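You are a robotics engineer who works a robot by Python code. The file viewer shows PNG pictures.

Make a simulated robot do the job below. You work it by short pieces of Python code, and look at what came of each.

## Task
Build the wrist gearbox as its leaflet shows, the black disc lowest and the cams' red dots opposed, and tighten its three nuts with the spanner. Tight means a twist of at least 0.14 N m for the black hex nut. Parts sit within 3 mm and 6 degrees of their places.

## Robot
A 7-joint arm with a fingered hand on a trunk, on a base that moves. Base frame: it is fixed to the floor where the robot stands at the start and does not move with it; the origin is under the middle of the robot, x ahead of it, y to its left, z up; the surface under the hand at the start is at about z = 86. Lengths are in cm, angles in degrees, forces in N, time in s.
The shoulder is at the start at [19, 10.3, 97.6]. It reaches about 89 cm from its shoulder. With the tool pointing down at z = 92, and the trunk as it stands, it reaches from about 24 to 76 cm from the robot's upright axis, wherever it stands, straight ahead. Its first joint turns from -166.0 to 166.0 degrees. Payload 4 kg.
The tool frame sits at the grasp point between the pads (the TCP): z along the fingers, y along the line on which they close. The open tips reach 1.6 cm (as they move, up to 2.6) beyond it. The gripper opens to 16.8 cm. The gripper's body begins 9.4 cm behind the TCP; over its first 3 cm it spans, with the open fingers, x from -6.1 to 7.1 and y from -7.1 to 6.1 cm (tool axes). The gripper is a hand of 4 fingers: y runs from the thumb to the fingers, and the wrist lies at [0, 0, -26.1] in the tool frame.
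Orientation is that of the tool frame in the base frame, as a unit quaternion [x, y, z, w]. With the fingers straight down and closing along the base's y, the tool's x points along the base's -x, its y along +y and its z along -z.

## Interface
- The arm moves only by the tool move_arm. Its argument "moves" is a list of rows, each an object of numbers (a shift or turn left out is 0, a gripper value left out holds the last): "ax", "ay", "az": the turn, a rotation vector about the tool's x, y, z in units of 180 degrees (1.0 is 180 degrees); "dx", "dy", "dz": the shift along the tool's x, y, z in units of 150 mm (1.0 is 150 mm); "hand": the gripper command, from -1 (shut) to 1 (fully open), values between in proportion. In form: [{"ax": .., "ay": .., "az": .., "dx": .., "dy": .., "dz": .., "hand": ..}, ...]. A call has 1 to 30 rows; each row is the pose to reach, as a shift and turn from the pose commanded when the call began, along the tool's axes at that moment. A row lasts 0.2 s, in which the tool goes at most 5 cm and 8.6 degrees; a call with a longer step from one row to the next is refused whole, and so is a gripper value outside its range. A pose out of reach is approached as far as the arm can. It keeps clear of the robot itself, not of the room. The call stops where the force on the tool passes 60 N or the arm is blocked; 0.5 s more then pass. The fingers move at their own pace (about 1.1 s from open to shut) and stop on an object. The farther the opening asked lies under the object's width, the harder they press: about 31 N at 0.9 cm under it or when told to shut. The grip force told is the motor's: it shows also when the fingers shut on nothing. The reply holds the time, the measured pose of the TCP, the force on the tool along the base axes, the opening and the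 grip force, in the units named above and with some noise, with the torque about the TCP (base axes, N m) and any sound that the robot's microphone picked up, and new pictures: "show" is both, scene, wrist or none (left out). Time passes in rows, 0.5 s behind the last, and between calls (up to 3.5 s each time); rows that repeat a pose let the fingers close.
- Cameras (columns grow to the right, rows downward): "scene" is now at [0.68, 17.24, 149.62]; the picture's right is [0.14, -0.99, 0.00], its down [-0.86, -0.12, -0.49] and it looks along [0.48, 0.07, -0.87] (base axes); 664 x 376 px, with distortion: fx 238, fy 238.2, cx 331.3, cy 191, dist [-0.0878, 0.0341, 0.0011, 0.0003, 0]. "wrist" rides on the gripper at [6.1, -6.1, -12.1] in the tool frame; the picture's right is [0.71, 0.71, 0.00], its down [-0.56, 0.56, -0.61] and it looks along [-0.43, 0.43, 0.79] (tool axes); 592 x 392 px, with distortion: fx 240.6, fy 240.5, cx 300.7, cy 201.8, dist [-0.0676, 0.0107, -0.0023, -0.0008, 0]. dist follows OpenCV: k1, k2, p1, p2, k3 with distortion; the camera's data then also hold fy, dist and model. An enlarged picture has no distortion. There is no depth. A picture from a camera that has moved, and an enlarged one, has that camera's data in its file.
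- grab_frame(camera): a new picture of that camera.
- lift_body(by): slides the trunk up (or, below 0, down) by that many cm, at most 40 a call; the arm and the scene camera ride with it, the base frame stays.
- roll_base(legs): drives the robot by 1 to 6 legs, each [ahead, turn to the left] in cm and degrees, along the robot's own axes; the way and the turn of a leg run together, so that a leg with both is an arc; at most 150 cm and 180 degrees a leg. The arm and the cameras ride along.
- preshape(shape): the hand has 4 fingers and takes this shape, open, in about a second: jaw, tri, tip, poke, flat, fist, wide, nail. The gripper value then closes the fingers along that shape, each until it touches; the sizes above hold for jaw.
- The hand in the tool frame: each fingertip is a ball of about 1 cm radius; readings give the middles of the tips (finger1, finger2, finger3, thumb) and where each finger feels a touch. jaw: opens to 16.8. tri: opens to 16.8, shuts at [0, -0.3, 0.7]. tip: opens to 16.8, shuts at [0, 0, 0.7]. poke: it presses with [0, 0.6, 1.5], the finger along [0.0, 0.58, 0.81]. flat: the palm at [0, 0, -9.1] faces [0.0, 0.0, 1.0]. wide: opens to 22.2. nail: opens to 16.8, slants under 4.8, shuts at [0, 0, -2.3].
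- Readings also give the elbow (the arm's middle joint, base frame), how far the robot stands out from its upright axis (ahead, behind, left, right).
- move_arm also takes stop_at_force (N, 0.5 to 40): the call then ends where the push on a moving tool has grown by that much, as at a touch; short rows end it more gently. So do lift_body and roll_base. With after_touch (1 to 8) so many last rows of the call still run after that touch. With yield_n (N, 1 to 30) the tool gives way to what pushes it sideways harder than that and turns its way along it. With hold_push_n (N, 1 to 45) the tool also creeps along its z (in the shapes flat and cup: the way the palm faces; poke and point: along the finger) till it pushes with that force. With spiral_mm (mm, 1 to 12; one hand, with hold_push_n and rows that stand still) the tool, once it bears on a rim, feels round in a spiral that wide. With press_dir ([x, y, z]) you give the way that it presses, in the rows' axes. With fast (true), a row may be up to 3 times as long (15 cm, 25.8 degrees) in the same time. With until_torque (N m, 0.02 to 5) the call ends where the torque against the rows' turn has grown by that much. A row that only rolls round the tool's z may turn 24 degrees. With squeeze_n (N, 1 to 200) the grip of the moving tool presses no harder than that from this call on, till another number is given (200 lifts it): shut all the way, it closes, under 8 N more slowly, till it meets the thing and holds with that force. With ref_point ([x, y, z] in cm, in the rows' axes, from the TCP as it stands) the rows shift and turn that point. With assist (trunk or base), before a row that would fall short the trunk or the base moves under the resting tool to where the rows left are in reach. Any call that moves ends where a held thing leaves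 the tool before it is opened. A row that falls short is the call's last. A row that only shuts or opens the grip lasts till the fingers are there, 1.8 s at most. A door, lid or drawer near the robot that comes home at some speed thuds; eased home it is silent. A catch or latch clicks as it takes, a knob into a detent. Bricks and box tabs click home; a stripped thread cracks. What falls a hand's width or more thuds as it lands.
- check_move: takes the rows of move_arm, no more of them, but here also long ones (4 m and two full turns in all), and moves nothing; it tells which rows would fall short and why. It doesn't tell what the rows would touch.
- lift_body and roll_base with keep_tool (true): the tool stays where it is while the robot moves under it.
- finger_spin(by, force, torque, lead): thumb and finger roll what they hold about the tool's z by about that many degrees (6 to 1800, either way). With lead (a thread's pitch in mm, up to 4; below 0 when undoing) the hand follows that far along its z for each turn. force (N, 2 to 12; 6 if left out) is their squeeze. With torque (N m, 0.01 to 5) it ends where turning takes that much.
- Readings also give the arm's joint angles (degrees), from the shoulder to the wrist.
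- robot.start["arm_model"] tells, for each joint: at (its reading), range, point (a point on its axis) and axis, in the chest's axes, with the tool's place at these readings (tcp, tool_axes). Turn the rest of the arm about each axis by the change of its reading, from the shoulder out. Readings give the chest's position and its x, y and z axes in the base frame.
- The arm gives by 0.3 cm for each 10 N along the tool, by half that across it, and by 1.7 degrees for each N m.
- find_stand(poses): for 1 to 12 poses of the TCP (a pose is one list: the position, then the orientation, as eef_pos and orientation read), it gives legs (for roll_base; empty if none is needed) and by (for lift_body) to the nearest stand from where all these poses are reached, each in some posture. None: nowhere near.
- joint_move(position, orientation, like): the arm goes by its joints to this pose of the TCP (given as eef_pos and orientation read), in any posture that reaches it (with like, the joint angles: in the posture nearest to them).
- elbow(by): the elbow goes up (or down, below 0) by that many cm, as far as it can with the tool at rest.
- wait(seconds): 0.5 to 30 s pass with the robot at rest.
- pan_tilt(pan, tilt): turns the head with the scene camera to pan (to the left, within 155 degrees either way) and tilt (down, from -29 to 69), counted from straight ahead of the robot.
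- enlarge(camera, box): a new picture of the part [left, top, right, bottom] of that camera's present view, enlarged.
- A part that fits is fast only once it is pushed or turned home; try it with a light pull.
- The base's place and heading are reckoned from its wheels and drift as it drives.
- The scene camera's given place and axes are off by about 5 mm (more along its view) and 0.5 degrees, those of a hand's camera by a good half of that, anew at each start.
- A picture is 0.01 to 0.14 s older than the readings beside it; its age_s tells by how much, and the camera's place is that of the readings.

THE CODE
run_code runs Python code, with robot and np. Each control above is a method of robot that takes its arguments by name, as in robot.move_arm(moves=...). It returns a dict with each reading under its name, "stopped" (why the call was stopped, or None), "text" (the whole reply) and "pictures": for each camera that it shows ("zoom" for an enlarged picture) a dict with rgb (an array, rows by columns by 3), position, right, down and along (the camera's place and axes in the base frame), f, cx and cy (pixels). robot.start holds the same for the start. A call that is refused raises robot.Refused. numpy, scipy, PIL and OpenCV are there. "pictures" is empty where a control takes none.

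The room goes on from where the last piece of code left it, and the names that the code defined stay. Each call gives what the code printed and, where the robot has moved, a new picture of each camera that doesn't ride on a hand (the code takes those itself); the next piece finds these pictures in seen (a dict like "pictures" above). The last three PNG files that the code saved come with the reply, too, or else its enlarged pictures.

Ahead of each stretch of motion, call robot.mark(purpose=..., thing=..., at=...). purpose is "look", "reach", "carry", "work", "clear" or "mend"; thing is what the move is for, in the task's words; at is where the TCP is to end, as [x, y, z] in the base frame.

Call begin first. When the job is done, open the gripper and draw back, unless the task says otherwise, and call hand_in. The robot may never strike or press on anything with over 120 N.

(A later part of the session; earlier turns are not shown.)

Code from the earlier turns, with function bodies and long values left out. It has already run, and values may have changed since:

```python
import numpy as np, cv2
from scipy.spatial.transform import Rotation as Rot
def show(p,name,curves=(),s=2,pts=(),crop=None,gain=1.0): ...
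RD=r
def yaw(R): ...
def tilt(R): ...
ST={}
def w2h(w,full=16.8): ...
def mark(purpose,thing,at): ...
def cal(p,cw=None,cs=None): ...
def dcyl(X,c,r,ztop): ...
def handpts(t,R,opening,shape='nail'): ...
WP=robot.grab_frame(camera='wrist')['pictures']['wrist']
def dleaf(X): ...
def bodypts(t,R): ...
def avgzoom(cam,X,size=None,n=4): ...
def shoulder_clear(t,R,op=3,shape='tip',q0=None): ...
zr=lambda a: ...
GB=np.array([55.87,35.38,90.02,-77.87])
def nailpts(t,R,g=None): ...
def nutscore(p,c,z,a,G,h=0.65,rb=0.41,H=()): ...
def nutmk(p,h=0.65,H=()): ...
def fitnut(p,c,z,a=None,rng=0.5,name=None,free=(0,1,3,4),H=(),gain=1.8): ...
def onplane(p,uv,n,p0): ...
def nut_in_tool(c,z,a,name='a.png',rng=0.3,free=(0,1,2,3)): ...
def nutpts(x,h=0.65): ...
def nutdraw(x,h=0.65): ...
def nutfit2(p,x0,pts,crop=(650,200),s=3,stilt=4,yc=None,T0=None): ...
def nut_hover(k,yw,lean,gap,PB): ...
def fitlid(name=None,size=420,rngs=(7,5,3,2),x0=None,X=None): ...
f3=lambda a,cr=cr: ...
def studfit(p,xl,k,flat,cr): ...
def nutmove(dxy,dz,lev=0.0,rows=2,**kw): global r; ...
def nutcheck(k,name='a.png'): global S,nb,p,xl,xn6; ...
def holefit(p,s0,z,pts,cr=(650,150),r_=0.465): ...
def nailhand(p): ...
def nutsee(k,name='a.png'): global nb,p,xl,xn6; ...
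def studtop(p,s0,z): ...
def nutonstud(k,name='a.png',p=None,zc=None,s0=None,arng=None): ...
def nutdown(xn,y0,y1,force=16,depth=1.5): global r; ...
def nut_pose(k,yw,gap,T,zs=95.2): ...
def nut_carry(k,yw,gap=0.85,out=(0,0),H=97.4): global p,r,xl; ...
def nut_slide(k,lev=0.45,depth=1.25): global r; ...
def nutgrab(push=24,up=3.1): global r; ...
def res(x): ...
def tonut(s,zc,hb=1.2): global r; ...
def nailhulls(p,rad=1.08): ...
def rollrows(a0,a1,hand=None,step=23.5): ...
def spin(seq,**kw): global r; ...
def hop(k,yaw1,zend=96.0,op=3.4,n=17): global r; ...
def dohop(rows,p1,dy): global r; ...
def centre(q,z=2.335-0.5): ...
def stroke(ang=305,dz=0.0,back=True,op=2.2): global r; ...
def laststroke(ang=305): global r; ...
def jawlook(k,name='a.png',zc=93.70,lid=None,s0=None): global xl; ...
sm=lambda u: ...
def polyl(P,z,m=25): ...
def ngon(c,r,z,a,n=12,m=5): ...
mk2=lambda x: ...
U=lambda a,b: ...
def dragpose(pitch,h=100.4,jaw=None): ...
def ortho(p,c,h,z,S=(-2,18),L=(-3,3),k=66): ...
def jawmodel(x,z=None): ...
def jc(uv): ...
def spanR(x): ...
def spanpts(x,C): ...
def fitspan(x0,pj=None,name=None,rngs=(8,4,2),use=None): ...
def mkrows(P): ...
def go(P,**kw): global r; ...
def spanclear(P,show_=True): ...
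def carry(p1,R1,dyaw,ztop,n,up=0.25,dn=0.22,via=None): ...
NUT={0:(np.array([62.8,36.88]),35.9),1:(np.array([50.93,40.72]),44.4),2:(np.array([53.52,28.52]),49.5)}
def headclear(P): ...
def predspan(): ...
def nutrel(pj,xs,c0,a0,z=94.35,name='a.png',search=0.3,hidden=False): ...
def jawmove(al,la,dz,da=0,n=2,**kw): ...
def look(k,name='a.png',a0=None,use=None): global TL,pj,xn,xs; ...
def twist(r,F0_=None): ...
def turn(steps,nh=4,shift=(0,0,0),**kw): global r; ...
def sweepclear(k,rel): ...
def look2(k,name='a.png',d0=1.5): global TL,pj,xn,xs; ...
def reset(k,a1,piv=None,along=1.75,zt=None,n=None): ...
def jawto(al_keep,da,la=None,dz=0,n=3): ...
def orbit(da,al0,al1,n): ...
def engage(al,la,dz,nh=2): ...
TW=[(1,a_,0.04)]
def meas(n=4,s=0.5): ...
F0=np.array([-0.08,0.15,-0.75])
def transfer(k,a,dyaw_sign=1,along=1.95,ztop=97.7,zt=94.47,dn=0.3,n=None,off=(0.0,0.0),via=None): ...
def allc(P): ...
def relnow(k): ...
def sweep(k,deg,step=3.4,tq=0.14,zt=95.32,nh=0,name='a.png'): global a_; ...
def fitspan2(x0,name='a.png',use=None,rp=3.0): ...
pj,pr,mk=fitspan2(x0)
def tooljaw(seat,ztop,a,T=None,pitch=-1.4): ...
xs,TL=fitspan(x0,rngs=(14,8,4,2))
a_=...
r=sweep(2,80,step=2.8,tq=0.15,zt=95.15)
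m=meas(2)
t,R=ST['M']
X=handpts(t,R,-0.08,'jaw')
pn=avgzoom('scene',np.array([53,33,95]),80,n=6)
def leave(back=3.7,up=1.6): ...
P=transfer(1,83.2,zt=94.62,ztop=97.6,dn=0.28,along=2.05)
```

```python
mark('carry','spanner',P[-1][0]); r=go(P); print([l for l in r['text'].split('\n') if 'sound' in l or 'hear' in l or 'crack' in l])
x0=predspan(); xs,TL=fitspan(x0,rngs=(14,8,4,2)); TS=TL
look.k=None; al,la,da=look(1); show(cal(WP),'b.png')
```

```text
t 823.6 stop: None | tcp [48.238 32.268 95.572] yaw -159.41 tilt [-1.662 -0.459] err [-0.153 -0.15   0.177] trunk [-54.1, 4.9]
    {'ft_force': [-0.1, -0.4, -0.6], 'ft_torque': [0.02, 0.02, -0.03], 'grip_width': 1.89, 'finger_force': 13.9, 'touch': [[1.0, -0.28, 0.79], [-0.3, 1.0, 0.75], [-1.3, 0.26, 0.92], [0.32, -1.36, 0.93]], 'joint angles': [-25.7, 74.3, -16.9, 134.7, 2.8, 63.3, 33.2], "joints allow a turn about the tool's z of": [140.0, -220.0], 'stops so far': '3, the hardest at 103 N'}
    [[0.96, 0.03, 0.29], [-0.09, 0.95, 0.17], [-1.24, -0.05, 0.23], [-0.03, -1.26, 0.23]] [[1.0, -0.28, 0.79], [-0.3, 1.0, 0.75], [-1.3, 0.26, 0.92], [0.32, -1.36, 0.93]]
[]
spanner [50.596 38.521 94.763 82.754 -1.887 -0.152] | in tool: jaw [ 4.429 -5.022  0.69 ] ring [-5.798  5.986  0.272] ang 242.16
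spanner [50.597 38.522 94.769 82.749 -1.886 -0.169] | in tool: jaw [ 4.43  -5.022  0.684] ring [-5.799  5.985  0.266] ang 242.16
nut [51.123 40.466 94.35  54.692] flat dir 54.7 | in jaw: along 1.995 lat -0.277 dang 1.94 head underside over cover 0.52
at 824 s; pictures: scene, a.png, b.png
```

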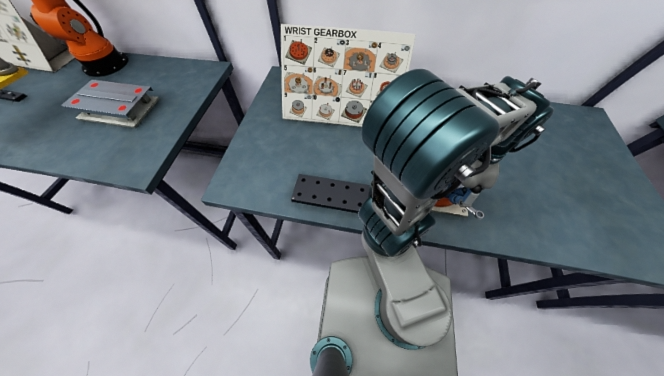

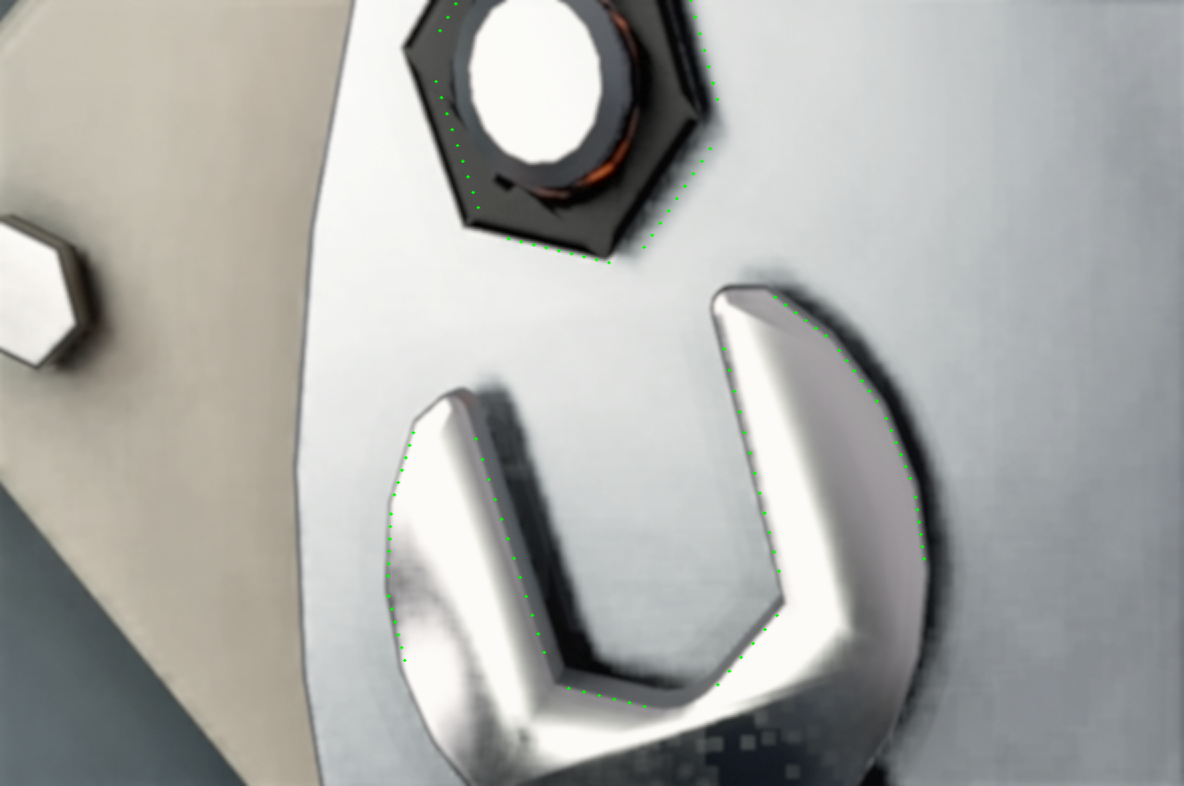

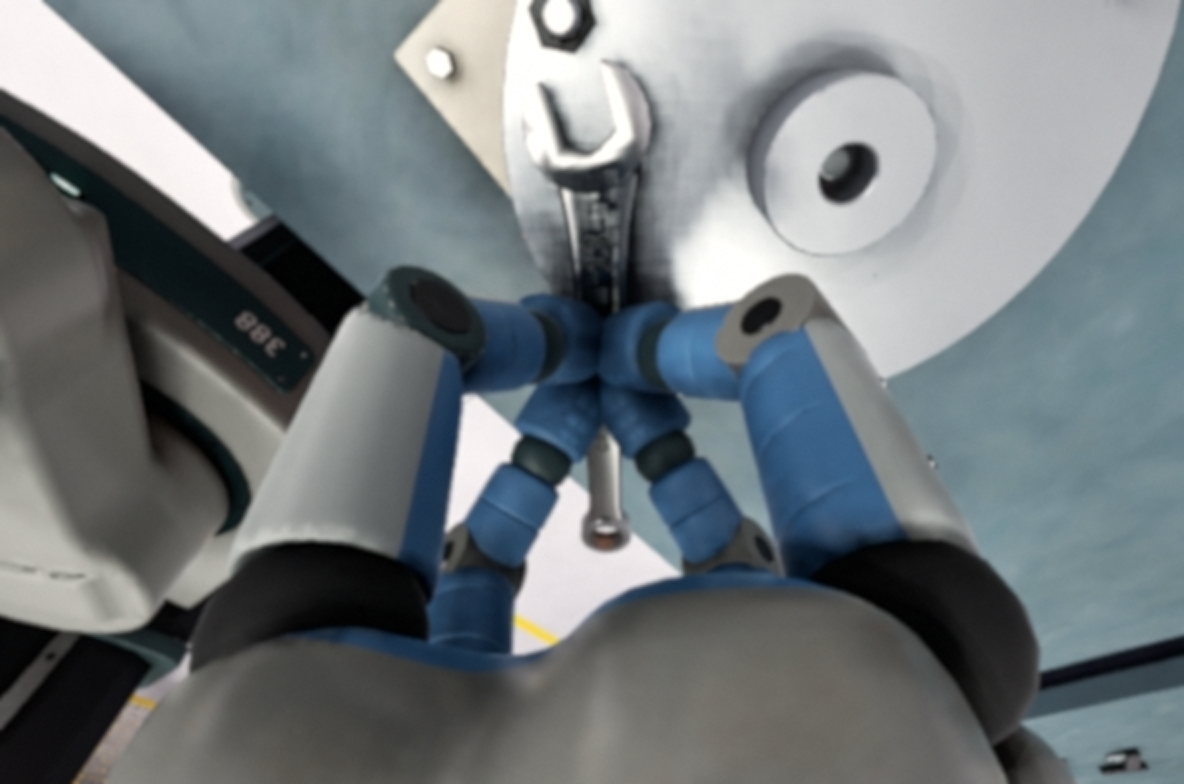

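```python
xn,al,la,da=nutrel(pj,xs,np.array([50.985,40.49]),53.5,search=0.03)
```

```text
nut [51.017 40.541 94.35  54.832] flat dir 54.8 | in jaw: along 2.056 lat -0.162 dang 2.08 head underside over cover 0.52
at 824 s; pictures: a.png
```

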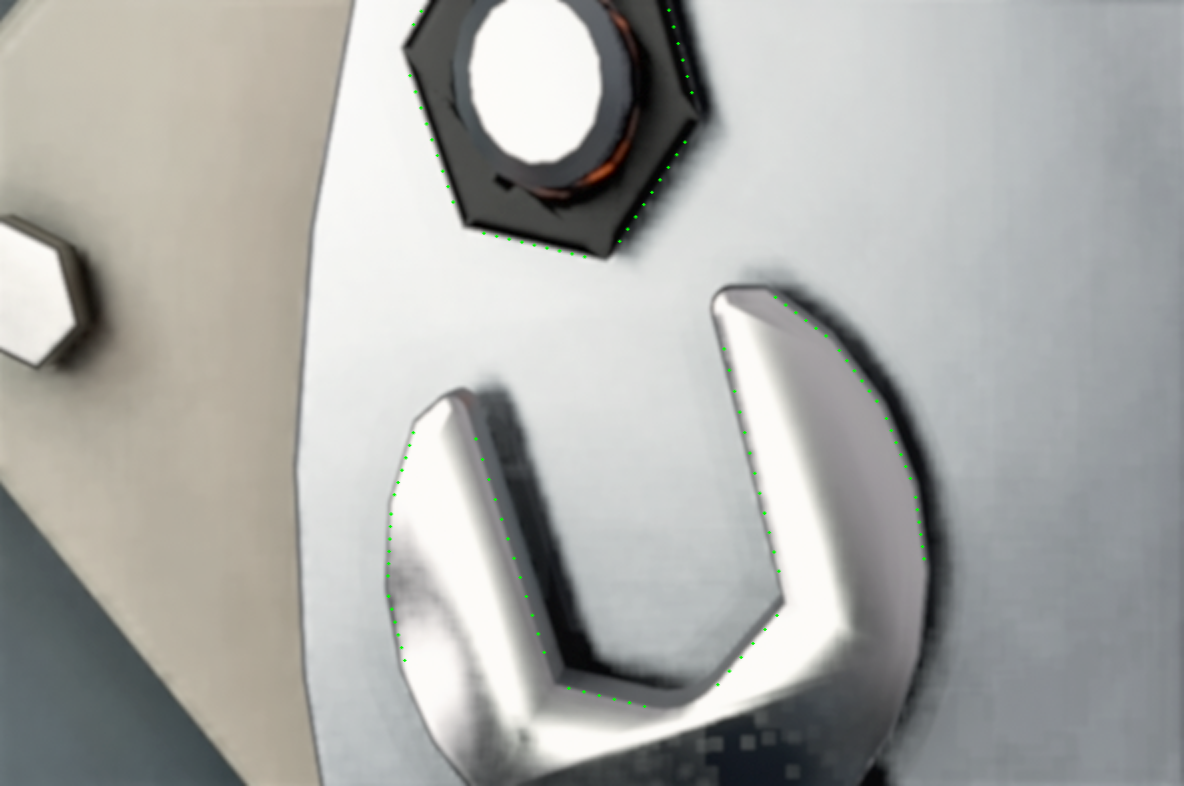

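```python
P=jawto(1.5,1.8,dz=-0.28,n=3); mark('carry','spanner',P[-1][0]); r=go(P)
x0=predspan(); pj=avgzoom('wrist',np.r_[(x0[:2]+xn[:2])/2,94.4],130,n=5); xs,TL=fitspan(x0,pj=pj,rngs=(6,3,2)); s_=studtop(pj,xn[:2],95.19); print(s_); xn,al,la,da=nutrel(pj,xs,s_,54.5,search=0.0)
```

```text
t 824.5 stop: None | tcp [48.603 32.946 95.239] yaw -157.72 tilt [-1.753 -0.509] err [-0.265  0.072  0.124] trunk [-54.1, 4.9]
    {'ft_force': [0.5, -0.1, 0.1], 'ft_torque': [0.01, 0.03, 0.0], 'grip_width': 1.89, 'finger_force': 14.3, 'touch': [[1.02, -0.24, 0.78], [-0.29, 0.97, 0.83], [-1.29, 0.3, 0.91], [0.34, -1.35, 0.94]], 'joint angles': [-26.2, 73.1, -16.0, 134.6, 2.8, 62.6, 33.1], "joints allow a turn about the tool's z of": [140.0, -220.0], 'stops so far': '3, the hardest at 103 N'}
    [[0.96, 0.03, 0.29], [-0.09, 0.95, 0.17], [-1.24, -0.05, 0.23], [-0.03, -1.26, 0.23]] [[1.02, -0.24, 0.78], [-0.29, 0.97, 0.83], [-1.29, 0.3, 0.91], [0.34, -1.35, 0.94]]
spanner [50.777 39.265 94.426 84.423 -1.95  -0.099] | in tool: jaw [ 4.432 -5.02   0.689] ring [-5.8    5.983  0.265] ang 242.14
[50.916 40.701]
nut [50.922 40.693 94.35  54.832] flat dir 54.8 | in jaw: along 1.435 lat -0.006 dang 0.41 head underside over cover 0.18
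at 825 s; pictures: scene, a.png
```

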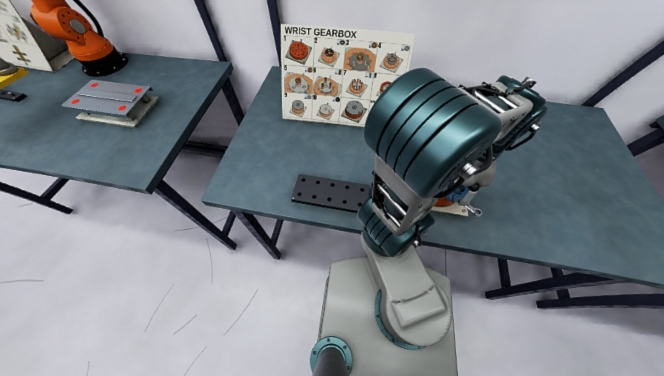

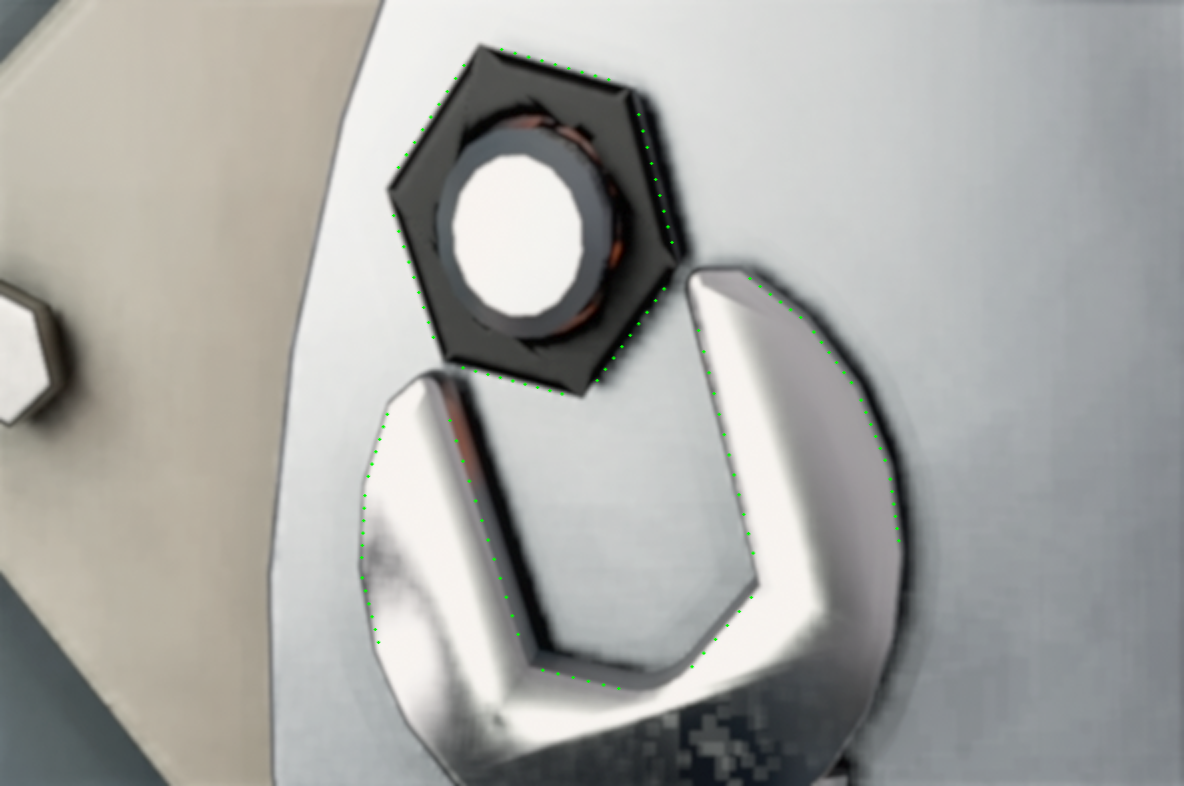

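```python
r=engage(al,0.012,0.0,nh=0)
if r['stopped']: al,la,da=look(1)
else:
    a_=look2(1,'b.png'); twist(r); TS=TL
    r=turn([0.8,1.2,1.0,0.7,0.6,0.5],nh=2,until_torque=0.35,stop_at_force=7); m=meas(2); a_=look2(1); TW.append((1,a_,m))
```

```text
t 826.1 stop: None | tcp [48.763 34.18  95.17 ] yaw -157.68 tilt [-1.536 -0.478] err [-0.221 -0.014  0.056] trunk [-54.1, 4.9]
    {'ft_force': [0.6, 0.1, -0.5], 'ft_torque': [0.02, 0.01, -0.03], 'grip_width': 1.89, 'finger_force': 13.6, 'touch': [[1.0, -0.24, 0.84], [-0.3, 0.96, 0.72], [-1.32, 0.46, 0.86], [0.32, -1.37, 0.9]], 'joint angles': [-27.9, 72.4, -16.2, 135.0, 2.6, 62.4, 35.8], "joints allow a turn about the tool's z of": [130.0, -220.0], 'stops so far': '3, the hardest at 103 N'}
    [[0.96, 0.03, 0.29], [-0.09, 0.95, 0.17], [-1.24, -0.05, 0.23], [-0.03, -1.26, 0.23]] [[1.0, -0.24, 0.84], [-0.3, 0.96, 0.72], [-1.32, 0.46, 0.86], [0.32, -1.37, 0.9]]
spanner [50.939 40.5   94.382 84.42  -1.75  -0.32 ] | in tool: jaw [ 4.434 -5.018  0.677] ring [-5.805  5.98   0.277] ang 242.10
nut [50.932 40.651] corner dir 85.4 | in jaw: along 0.149 lat 0.022 dang 1.02 rel 117.3 [-0.4 -1.9]
   twist 0.015 (force part 0.045, torque part -0.03) F [ 0.68 -0.05  0.25]
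t 828.7 stop: None | tcp [48.464 34.377 95.167] yaw -161.93 tilt [-1.38  -0.295] err [ 0.015 -0.019  0.053] trunk [-54.1, 4.9]
    {'ft_force': [2.8, -1.8, -0.9], 'mean force': [3.37, -1.45, -0.45], 'ft_torque': [0.01, -0.02, 0.18], 'grip_width': 1.91, 'finger_force': 13.9, 'touch': [[0.88, -0.21, 0.77], [-0.31, 1.14, 0.76], [-1.35, 0.32, 0.92], [0.47, -1.51, 1.02]], 'joint angles': [-28.2, 73.5, -17.2, 135.8, 1.9, 62.5, 39.8], "joints allow a turn about the tool's z of": [130.0, -220.0], 'stops so far': '3, the hardest at 103 N'}
    [[0.96, 0.03, 0.29], [-0.09, 0.95, 0.17], [-1.04, -0.04, 0.16], [-0.03, -1.26, 0.23]] [[0.88, -0.21, 0.77], [-0.31, 1.14, 0.76], [-1.35, 0.32, 0.92], [0.47, -1.51, 1.02]] None
   twist 0.439 (force part 0.259 mean, torque part 0.18) F [ 3.45 -1.6   0.3 ]
   t 829.2 F [ 3.59 -1.88 -0.2 ] tq [-0.02, -0.05, 0.21] twist 0.486
   t 829.7 F [ 3.66 -1.83  0.16] tq [-0.02, -0.07, 0.21] twist 0.489
   mean twist 0.487 +- 0.002
spanner [51.116 40.574 94.762 80.767 -0.496 -0.388] | in tool: jaw [ 4.452 -5.068  0.309] ring [-5.669  6.045  0.198] ang 242.70
nut [51.021 40.692] corner dir 84.3 | in jaw: along 0.102 lat 0.113 dang 3.55 rel 113.6 [-0.5 -2. ]
at 830 s; pictures: scene, b.png, a.png
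```

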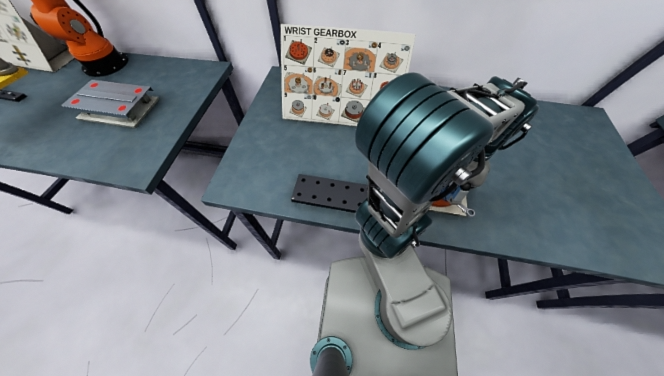

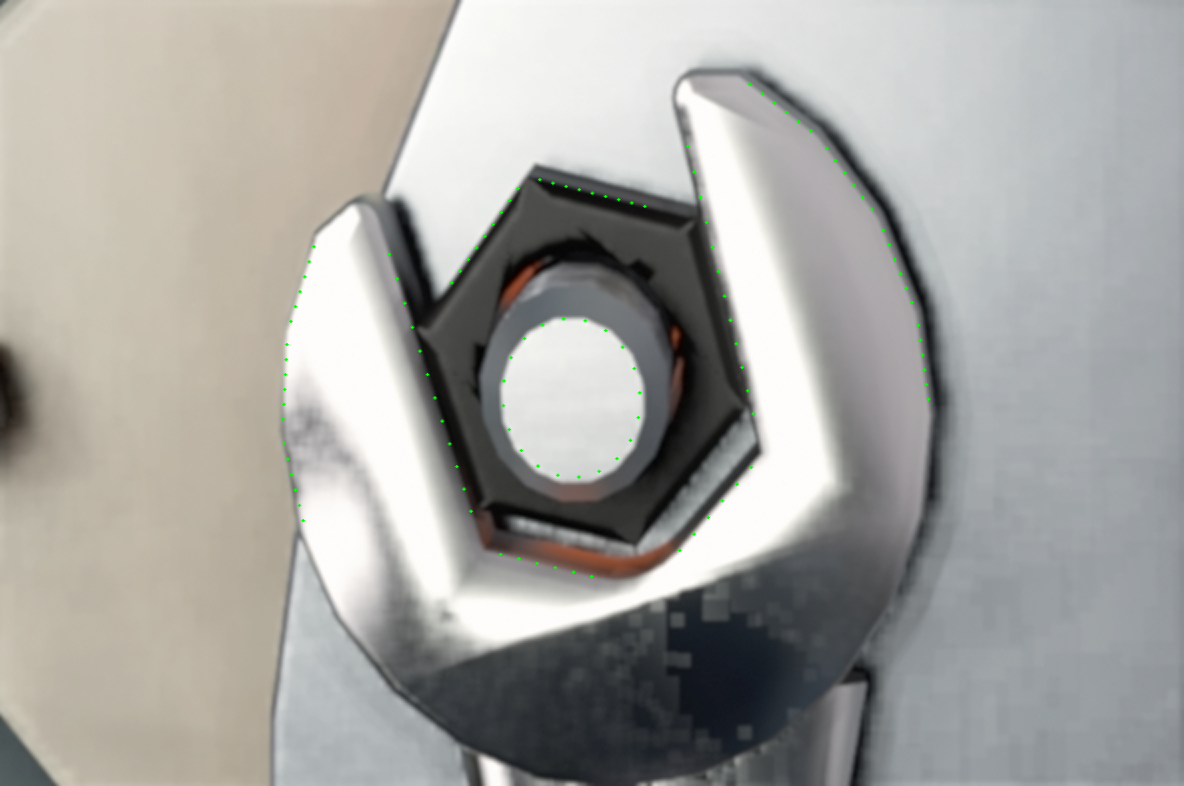

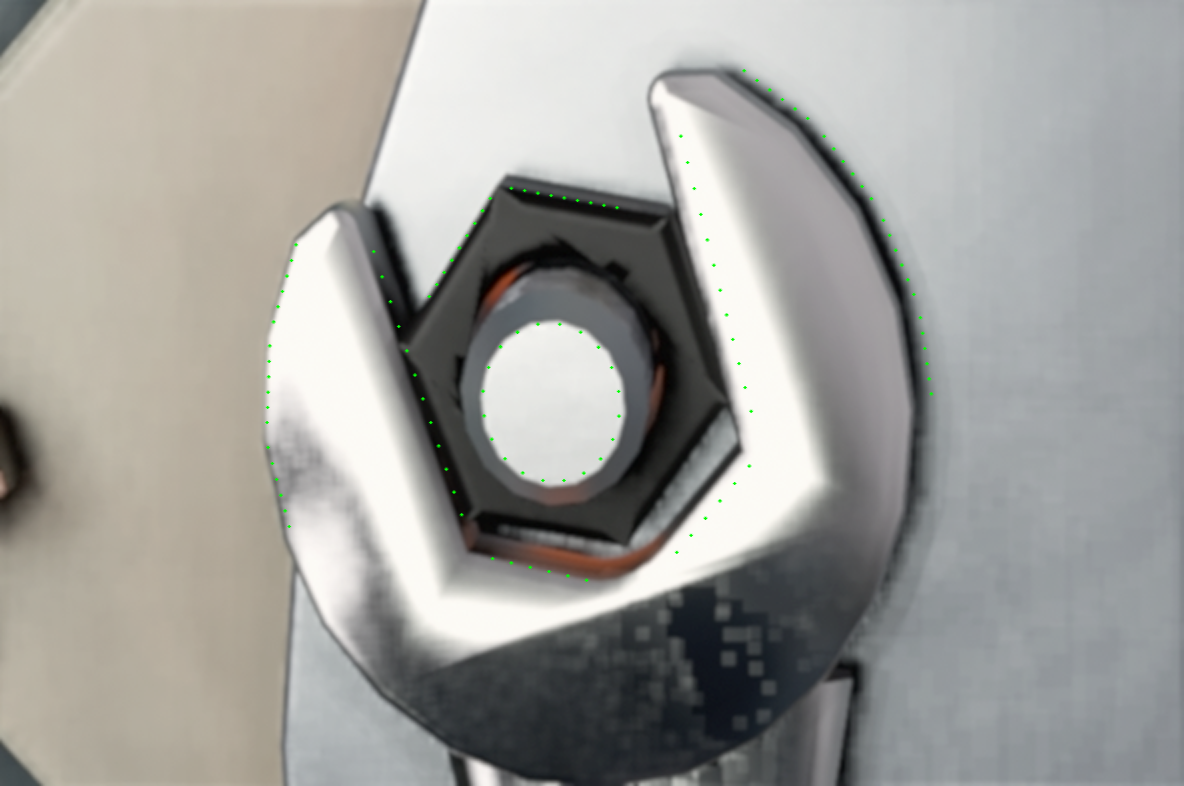

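```python
print(ST['CP'], yaw(ST['CR']), tilt(ST['CR']))
print(TS)
print({k:RD[k] for k in RD if k not in ('text','pictures')})
```

```text
[48.449 34.396 95.115] -162.29671053887847 [-1.573 -0.106]
(array([ 4.434, -5.018,  0.677]), Rotation.from_matrix(array([[ 0.468, -0.883, -0.011],
                            [-0.883, -0.468, -0.029],
                            [ 0.02 ,  0.023, -1.   ]])))
{'stopped': None, 't': 828.7, 'eef_pos': [48.38, 34.24, 95.29], 'orientation': [0.988, 0.156, -0.012, 0.0], 'ft_force': [2.8, -1.8, -0.9], 'mean force': [3.37, -1.45, -0.45], 'ft_torque': [0.01, -0.02, 0.18], 'grip_width': 1.91, 'finger_force': 13.9, 'shape': 'jaw', 'fingertips': [[0.96, 0.03, 0.29], [-0.09, 0.95, 0.17], [-1.04, -0.04, 0.16], [-0.03, -1.26, 0.23]], 'touch': [[0.88, -0.21, 0.77], [-0.31, 1.14, 0.76], [-1.35, 0.32, 0.92], [0.47, -1.51, 1.02]], 'joint angles': [-28.2, 73.5, -17.2, 135.8, 1.9, 62.5, 39.8], 'elbow': [25.92, 48.02, 131.79], "joints allow a turn about the tool's z of": [130.0, -220.0], 'trunk travel left (down, up)': [-54.1, 4.9], 'robot x, y, heading': [12.23, 32.88, 14.9], 'stands out': [44.1, 26.1, 26.7, 26.7], 'chest position': [11.87, 33.19, 105.78], 'chest axes': [[0.9664, 0.2572, -0.0003], [-0.2572, 0.9664, 0.0001], [0.0003, -0.0001, 1.0]], 'head pan, tilt': [7.8, 60.8], 'stops so far': '3, the hardest at 103 N'}
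at 830 s; pictures: none, as the robot has not moved
```

```python
R0_=ST['CR']; c=look2.c; piv=ST['CP']+R0_.apply(c); print('pivot',piv)
mk=lambda d,z:(piv+[0.02,-0.01,z]-(zr(d)*R0_).apply(c),zr(d)*R0_,None)
back=3.7
P0=[mk(back*0.6,0.0),mk(back*0.95,0.05),mk(back,0.35),mk(back,0.95),mk(back+1.0,1.8)]
pT,RT=tooljaw(np.array([63.1,69.2]),86.55,115.4,TS,-0.6); print('place',pT,yaw(RT),tilt(RT))
sv=(ST['CP'].copy(),ST['CR']); ST['CP'],ST['CR']=P0[-1][0].copy(),P0[-1][1]
dy=(yaw(RT)-yaw(ST['CR'])+180)%360-180
p1=pT+[0,0,0.8]
# rise, cross over, and sink once the ring end is past the gearbox
p0=ST['CP'].copy(); Ra=ST['CR']; rest=(RT*(zr(dy)*Ra).inv()).as_rotvec(); n=16
w=np.ones(n); w[0]=0.45; w[1]=0.8; w[-1]=0.3; w[-2]=0.6; w[-3]=0.85; P1=[]
for u in np.cumsum(w)/w.sum():
    v=sm((u-0.0)/0.93); xy=p0[:2]+(p1[:2]-p0[:2])*v; z=p0[2]+(97.9-p0[2])*sm(u/0.15)+(p1[2]-97.9)*sm((u-0.56)/0.44)
    P1.append((np.r_[xy,z],Rot.from_rotvec(rest*u)*zr(dy*sm(u/0.95))*Ra,None))
ST['CP'],ST['CR']=sv
P=P0+P1
for q in P: print(np.round(q[0],2),round(yaw(q[1]),1))
print('steps',np.round([np.linalg.norm(P[i+1][0]-P[i][0]) for i in range(len(P)-1)],2))
allc(P); spanclear(P[8:])
print(robot.check_move(moves=mkrows(P))['text'])
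```

```text
pivot [51.043 40.699 94.058]
place [64.493 62.648 87.203] -126.69613174474415 [-1.593 -0.128]
[48.72 34.29 95.11] -160.1
[48.86 34.24 95.16] -158.8
[48.88 34.23 95.46] -158.6
[48.88 34.23 96.06] -158.6
[48.99 34.2  96.91] -157.6
[49.05 34.29 97.03] -157.5
[49.4  34.93 97.55] -156.8
[50.22 36.45 97.9 ] -155.2
[51.41 38.63 97.9 ] -153.0
[52.87 41.31 97.9 ] -150.1
[54.52 44.34 97.9 ] -147.0
[56.28 47.57 97.9 ] -143.5
[58.06 50.84 97.9 ] -140.1
[59.78 53.99 97.77] -136.7
[61.35 56.87 96.58] -133.5
[62.69 59.33 94.54] -130.8
[63.71 61.21 92.16] -128.7
[64.34 62.36 89.95] -127.2
[64.49 62.65 88.58] -126.7
[64.49 62.65 88.07] -126.7
[64.49 62.65 88.  ] -126.7
steps [0.16 0.3  0.6  0.86 0.16 0.89 1.77 2.48 3.05 3.45 3.67 3.72 3.59 3.49 3.47 3.2  2.57 1.41 0.5  0.07]
{'sboss': (1.38, 10), 'hboss': (1.66, 3), 'leaf': (3.14, 20), 'sh': (22.9, 3), 'snut0': (6.98, 12), 'hnut0': (7.31, 10), 'snut1': (0.08, 3), 'hnut1': (1.06, 8), 'snut2': (4.29, 8), 'hnut2': (3.36, 3)}
{'sleaf': (4.1, 12), 'sboss': (1.11, 2), 'sgear': (2.9, 0), 'hleaf': (3.02, 12), 'hgear': (2.53, 0), 'sh': (24.91, 0)}
every row is in reach
fingertips at the last pose, as now bent (base frame): [[64.9, 63.2, 87.8], [65.1, 62.0, 87.9], [63.8, 61.6, 87.9], [63.4, 63.3, 87.8]]
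at 830 s; pictures: scene
```

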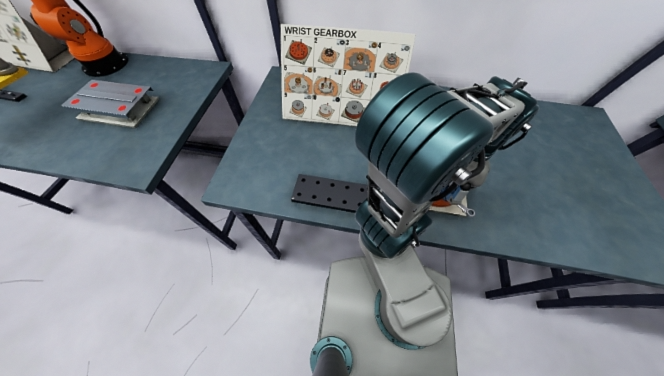

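```python
mark('carry','spanner',pT)
r=go(P[:-2]+[P[-1]],show='wrist')
print(r['text'][:900])
from PIL import Image
Image.fromarray(r['pictures']['wrist']['rgb']).resize((1184,784)).save('a.png')
```

```text
t 834.2 stop: None | tcp [64.339 62.463 88.081] yaw -126.64 tilt [-1.504 -0.201] err [-0.154 -0.185  0.078] trunk [-54.1, 4.9]
    {'ft_force': [-0.4, -0.9, -1.8], 'ft_torque': [0.01, -0.01, -0.03], 'grip_width': 1.91, 'finger_force': 13.9, 'touch': [[0.94, -0.36, 0.81], [-0.34, 0.95, 0.76], [-1.32, 0.48, 0.96], [0.4, -1.45, 1.0]], 'joint angles': [-40.8, 35.4, 26.7, 97.9, -0.6, 56.9, 57.4], "joints allow a turn about the tool's z of": [120.0, -240.0], 'stops so far': '3, the hardest at 103 N'}
    [[0.96, 0.03, 0.29], [-0.09, 0.95, 0.17], [-1.04, -0.04, 0.16], [-0.03, -1.26, 0.23]] [[0.94, -0.36, 0.81], [-0.34, 0.95, 0.76], [-1.32, 0.48, 0.96], [0.4, -1.45, 1.0]]
t: 834.2
eef_pos: [64.43, 62.45, 88.11]
orientation: [0.893, 0.449, -0.012, -0.004]
ft_force: [-0.4, -0.9, -1.8]
ft_torque: [0.01, -0.01, -0.03]
grip_width: 1.91
finger_force: 13.9
shape: jaw
fingertips: [[0.96, 0.03, 0.29], [-0.09, 0.95, 0.17], [-1.04, -0.04, 0.16], [-0.03, -1.26, 0.23]]
touch: [[0.94, -0.36, 0.81], [-0.34, 0.95, 0.76], [-1.32, 0.48, 0.96], [0.4, -1.45, 1.0]]
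joint angles: [-40.8, 35.4, 26.7, 97.9, -0.6, 56.9, 57.4]
elbow: [41.34, 53.46, 127.53]
joints allow a turn about the tool's z of: [120.0, -240.0]
trunk travel left (down, up): [-54.1, 4.9]
robot x, y, heading: [12.23, 32.88, 14.9]
stands out: [64.5, 26.1, 26.7, 26.7]
chest position: [11.83, 33.21, 105.78]
chest axes: [[0.9663, 0.2572, 0.0], [-0.2572, 0.9663, -0.0001], [0.0, 0.0001, 1.0]]
head pan, tilt: [7.8, 60.8]
stops so far: 3, the hardest at 103 N
at 834 s; pictures: scene, a.png
```

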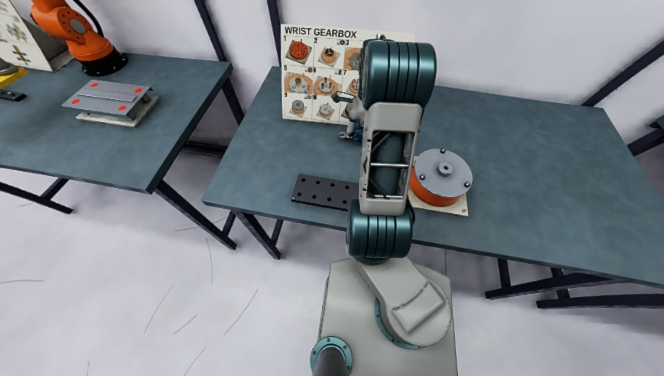

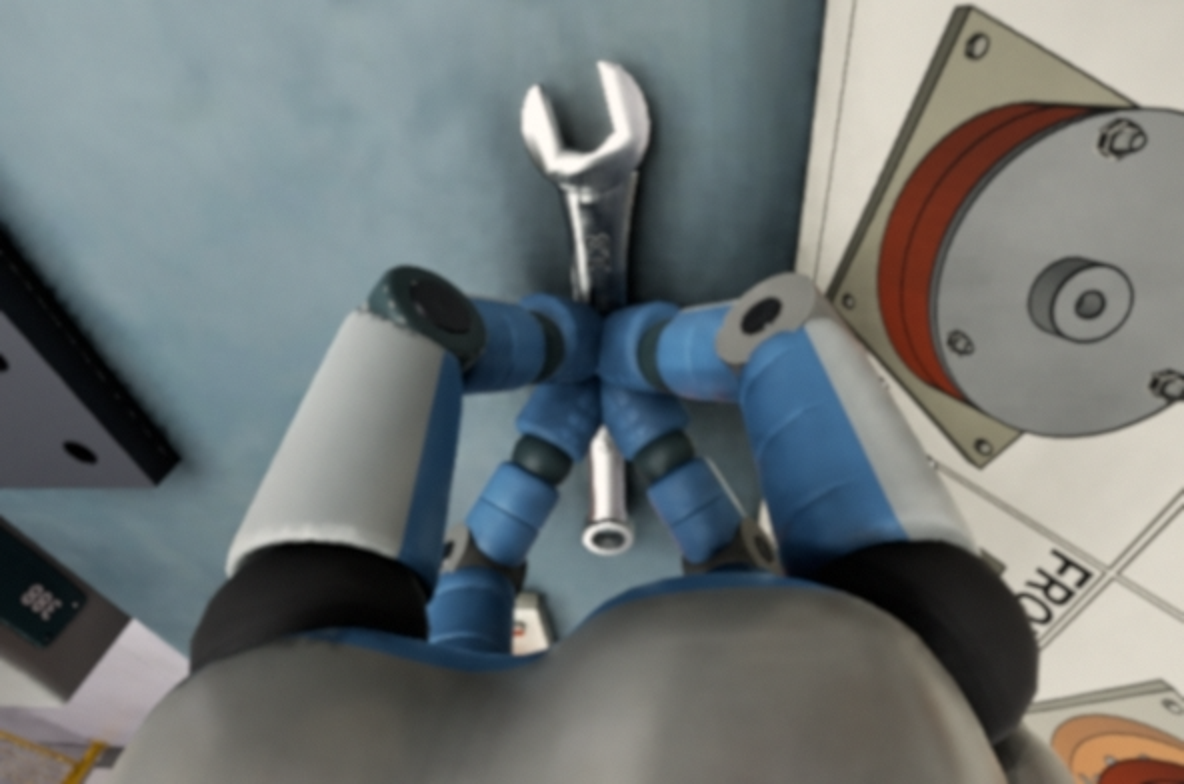

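```python
print(ST.get('hand'))
mark('carry','spanner',pT)
Pd=[(pT+[0.05,0.05,dz],RT,None) for dz in (0.5,0.28,0.12,0.0,-0.1,-0.2,-0.3)]
r=go(Pd,stop_at_force=2.5)
print(r['stopped'])
```

```text
-1.0
t 835.7 stop: stopped in row 5: the force on the tool changed by as much as was asked; the commanded pose now lies on the row's line, as far along as the tool got | tcp [64.558 62.664 87.338] yaw -126.59 tilt [-1.451 -0.106] err [ 0.014 -0.034  0.435] trunk [-54.1, 4.9]
    {'ft_force': [-0.1, 0.1, 0.9], 'ft_torque': [0.02, 0.0, -0.02], 'grip_width': 1.91, 'finger_force': 13.7, 'touch': [[1.1, -0.34, 0.76], [-0.35, 0.97, 0.81], [-1.31, 0.39, 0.96], [0.4, -1.34, 0.99]], 'joint angles': [-40.7, 35.2, 27.8, 97.7, -0.7, 55.9, 57.6], "joints allow a turn about the tool's z of": [120.0, -240.0], 'stops so far': '3, the hardest at 103 N', 'stopped in row 5': "the force on the tool changed by as much as was asked; the commanded pose now lies on the row's line, as far along as the tool got"}
   resync cmd [64.571 62.665 87.284] yaw -126.71 tilt [-1.591 -0.113] meas-cmd [-0.013 -0.001  0.054]
    [[0.96, 0.03, 0.29], [-0.09, 0.95, 0.17], [-1.04, -0.04, 0.16], [-0.03, -1.26, 0.23]] [[1.1, -0.34, 0.76], [-0.35, 0.97, 0.81], [-1.31, 0.39, 0.96], [0.4, -1.34, 0.99]]
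stopped in row 5: the force on the tool changed by as much as was asked; the commanded pose now lies on the row's line, as far along as the tool got
at 836 s; pictures: scene
```

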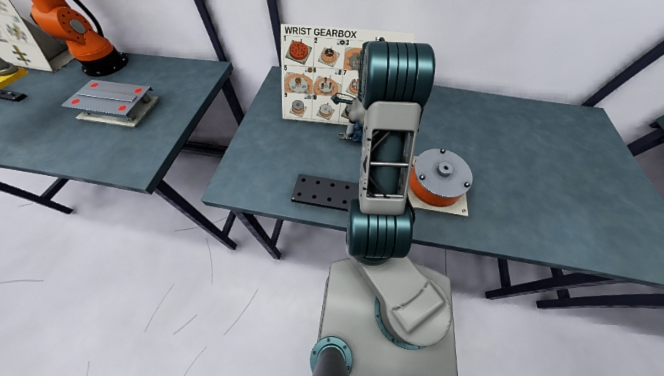

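```python
p=ST['CP'].copy(); R=ST['CR']
print([round(w2h(w),3) for w in (2.4,3.4,4.6)])
Po=[(p+[0,0,0.1],R,w2h(2.4)),(p+[0,0,0.28],R,w2h(3.4)),(p+[0,0,0.45],R,w2h(4.6)),(p+[0,0,0.6],R,w2h(4.6)),(p+[0,0,1.1],R,w2h(4.6)),(p+[0,0,2.2],R,w2h(4.6))]
X=handpts(p,R,4.6,'jaw'); print('leaflet clearance',dleaf(X).min()-1.2)
mark('clear','spanner',Po[-1][0])
r=go(Po,show='wrist')
print(r['text'][:500])
Image.fromarray(r['pictures']['wrist']['rgb']).resize((1184,784)).save('a.png')
```

```text
[-0.714, -0.595, -0.452]
leaflet clearance 1.5499964072890544
t 837.4 stop: None | tcp [64.305 62.704 89.493] yaw -126.64 tilt [-1.526 -0.147] err [-0.266  0.04   0.009] trunk [-54.1, 4.9]
    {'ft_force': [-0.5, 0.0, 0.9], 'ft_torque': [-0.02, 0.01, -0.02], 'grip_width': 4.51, 'finger_force': 0.1, 'joint angles': [-40.4, 34.8, 25.5, 96.6, -0.7, 59.3, 57.8], "joints allow a turn about the tool's z of": [120.0, -240.0], 'stops so far': '3, the hardest at 103 N'}
    [[3.3, 0.0, 0.71], [0.01, 3.22, 0.67], [-3.32, 0.03, 0.67], [0.04, -3.29, 0.71]] None
t: 837.4
eef_pos: [64.55, 62.62, 89.56]
orientation: [0.893, 0.449, -0.012, -0.004]
ft_force: [-0.5, 0.0, 0.9]
ft_torque: [-0.02, 0.01, -0.02]
grip_width: 4.51
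finger_force: 0.1
shape: jaw
fingertips: [[3.3, 0.0, 0.71], [0.01, 3.22, 0.67], [-3.32, 0.03, 0.67], [0.04, -3.29, 0.71]]
joint angles: [-40.4, 34.8, 25.5, 96.6, -0.7, 59.3, 57.8]
elbow: [40.76, 53.54, 127.89]
joints allow a turn about the tool's z of: [120.0, -240.0]
trunk travel left (down, up): [-54.1, 4.9]
robot x, y, heading: [12.23,
at 837 s; pictures: scene, a.png
```

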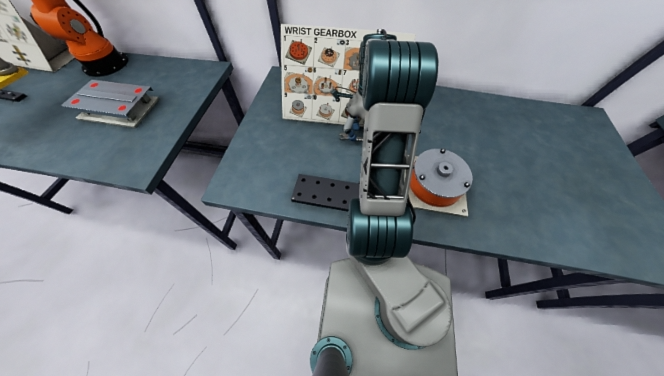

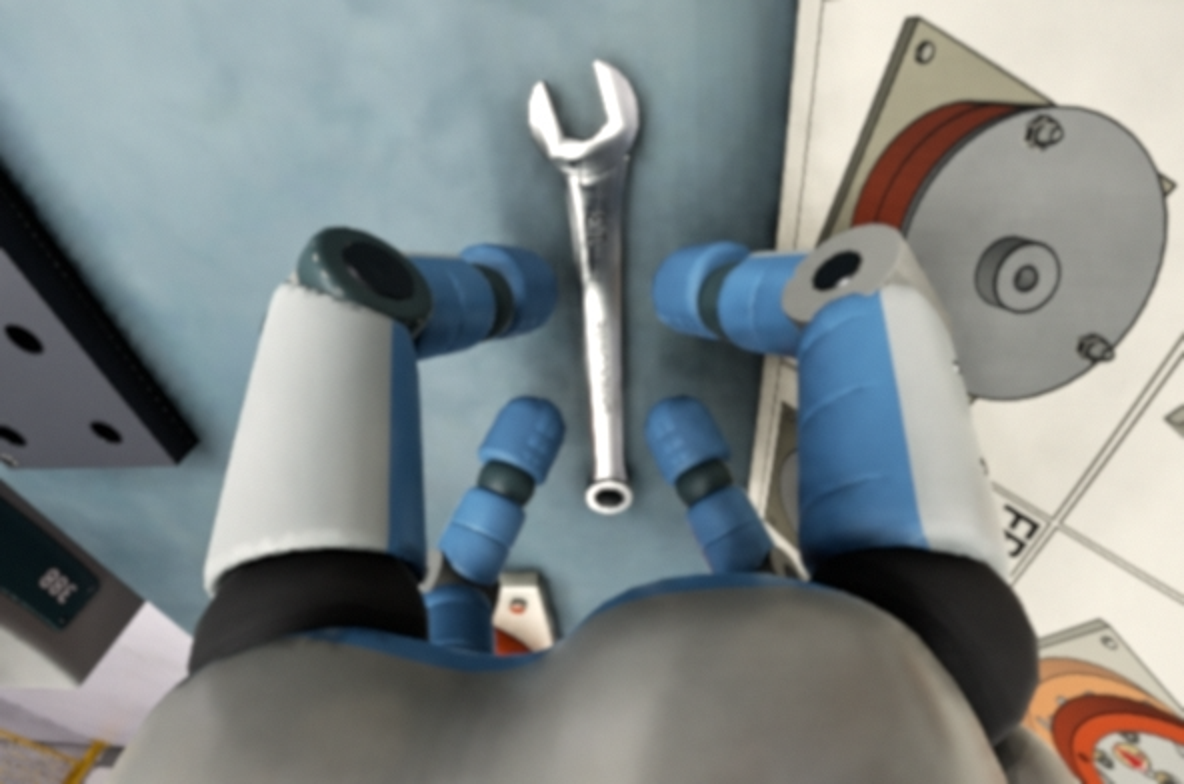

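```python
p=ST['CP'].copy(); R=ST['CR']; pE=np.array([55.0,61.5,105.0]); n=8
w=np.ones(n); w[0]=0.5; w[-1]=0.4; w[-2]=0.8; Pb=[]; cl=[]
for u in np.cumsum(w)/w.sum():
    q=np.r_[p[:2]+(pE[:2]-p[:2])*sm(u),p[2]+(pE[2]-p[2])*u]; o=4.6+(16.8-4.6)*sm((u-0.3)/0.65)
    Pb.append((q,R,min(1.0,w2h(o)))); X=handpts(q,R,o,'jaw'); Bp,rb=bodypts(q,R)
    cl.append((round(dleaf(X).min()-1.2,1),round((dleaf(Bp)-rb).min(),1),round(np.linalg.norm(X[:,:2]-[27.9,47.7],axis=1).min(),1),round(o,1)))
print(cl)
ck=robot.check_move(moves=mkrows(Pb))['text']; print(ck)
if 'every row is in reach' in ck and min(min(c_[:2]) for c_ in cl)>1.4:
    mark('clear','spanner',pE)
    r=go(Pb,show='wrist')
    Image.fromarray(r['pictures']['wrist']['rgb']).resize((1184,784)).save('a.png')
```

```text
[(np.float64(3.3), np.float64(6.2), np.float64(34.1), np.float64(4.6)), (np.float64(5.4), np.float64(8.3), np.float64(33.1), np.float64(4.6)), (np.float64(8.0), np.float64(11.0), np.float64(31.2), np.float64(5.0)), (np.float64(10.0), np.float64(14.0), np.float64(28.5), np.float64(7.9)), (np.float64(11.6), np.float64(16.9), np.float64(25.9), np.float64(12.0)), (np.float64(12.9), np.float64(19.5), np.float64(23.3), np.float64(15.5)), (np.float64(14.1), np.float64(21.1), np.float64(22.1), np.float64(16.8)), (np.float64(14.6), np.float64(21.6), np.float64(22.0), np.float64(16.8))]
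every row is in reach
fingertips at the last pose, as now bent (base frame): [[56.8, 64.0, 104.3], [57.5, 59.4, 104.3], [52.9, 58.7, 104.4], [52.2, 63.3, 104.5]]
t 839.5 stop: None | tcp [ 54.66   61.37  105.271] yaw -126.63 tilt [-1.461 -0.261] err [-0.34  -0.13   0.271] trunk [-54.1, 4.9]
    {'ft_force': [-0.7, 1.0, -0.4], 'ft_torque': [0.0, 0.01, 0.03], 'grip_width': 16.55, 'finger_force': 0.1, 'joint angles': [-44.5, 37.1, -1.0, 99.5, -3.2, 82.9, 62.0], "joints allow a turn about the tool's z of": [110.0, -260.0], 'stops so far': '3, the hardest at 103 N'}
    [[9.27, -0.02, 0.69], [-0.01, 9.3, 0.75], [-9.24, 0.03, 0.68], [-0.03, -9.19, 0.65]] None
at 839 s; pictures: scene, a.png
```

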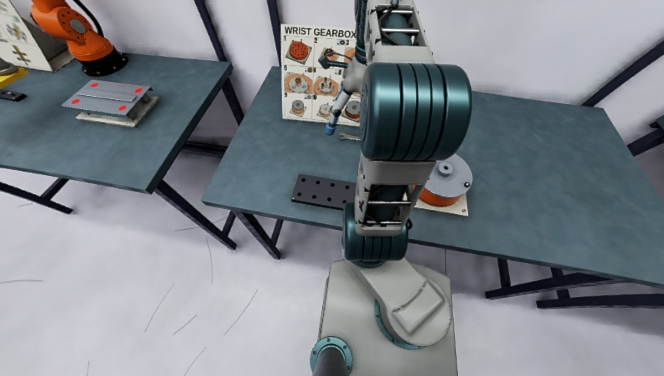

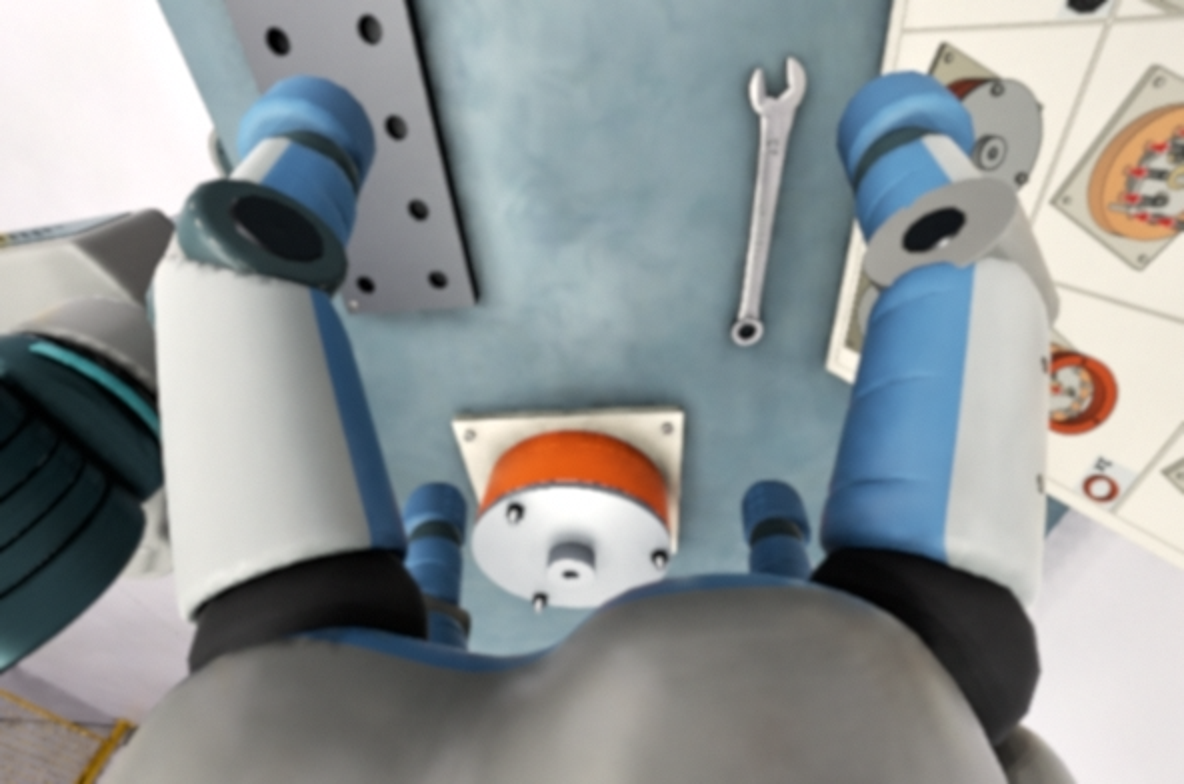

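```python
z1=robot.enlarge(camera='wrist',box=[215,195,360,320])['pictures']['zoom']
Image.fromarray(z1['rgb']).resize((1000,int(1000*z1['rgb'].shape[0]/z1['rgb'].shape[1]))).save('a.png')
z2=robot.enlarge(camera='scene',box=[400,140,490,225])['pictures']['zoom']
Image.fromarray(z2['rgb']).resize((900,int(900*z2['rgb'].shape[0]/z2['rgb'].shape[1]))).save('b.png')
z3=robot.enlarge(camera='scene',box=[200,10,664,300])['pictures']['zoom']
Image.fromarray(z3['rgb']).resize((1200,int(1200*z3['rgb'].shape[0]/z3['rgb'].shape[1]))).save('c.png')
# where the spanner lies now, from the wrist picture
import cv2
pw=r['pictures']['wrist']
K=np.array([[240.6,0,300.7],[0,240.5,201.8],[0,0,1]]); D=np.array([-0.0676,0.0107,-0.0023,-0.0008,0])
for nm,uv in (('ring',(747/2,331/2)),('jaw seat',(776/2,96/2))):
    x,y=cv2.undistortPoints(np.array([[uv]],float),K,D)[0,0]
    d=np.array(pw['right'])*x+np.array(pw['down'])*y+np.array(pw['along']); o=np.array(pw['position'])
    print(nm,np.round(o+d*(86.5-o[2])/d[2],1))
```

```text
ring [65.9 54.4 86.5]
jaw seat [62.8 68.9 86.5]
at 839 s; pictures: a.png, b.png, c.png
```

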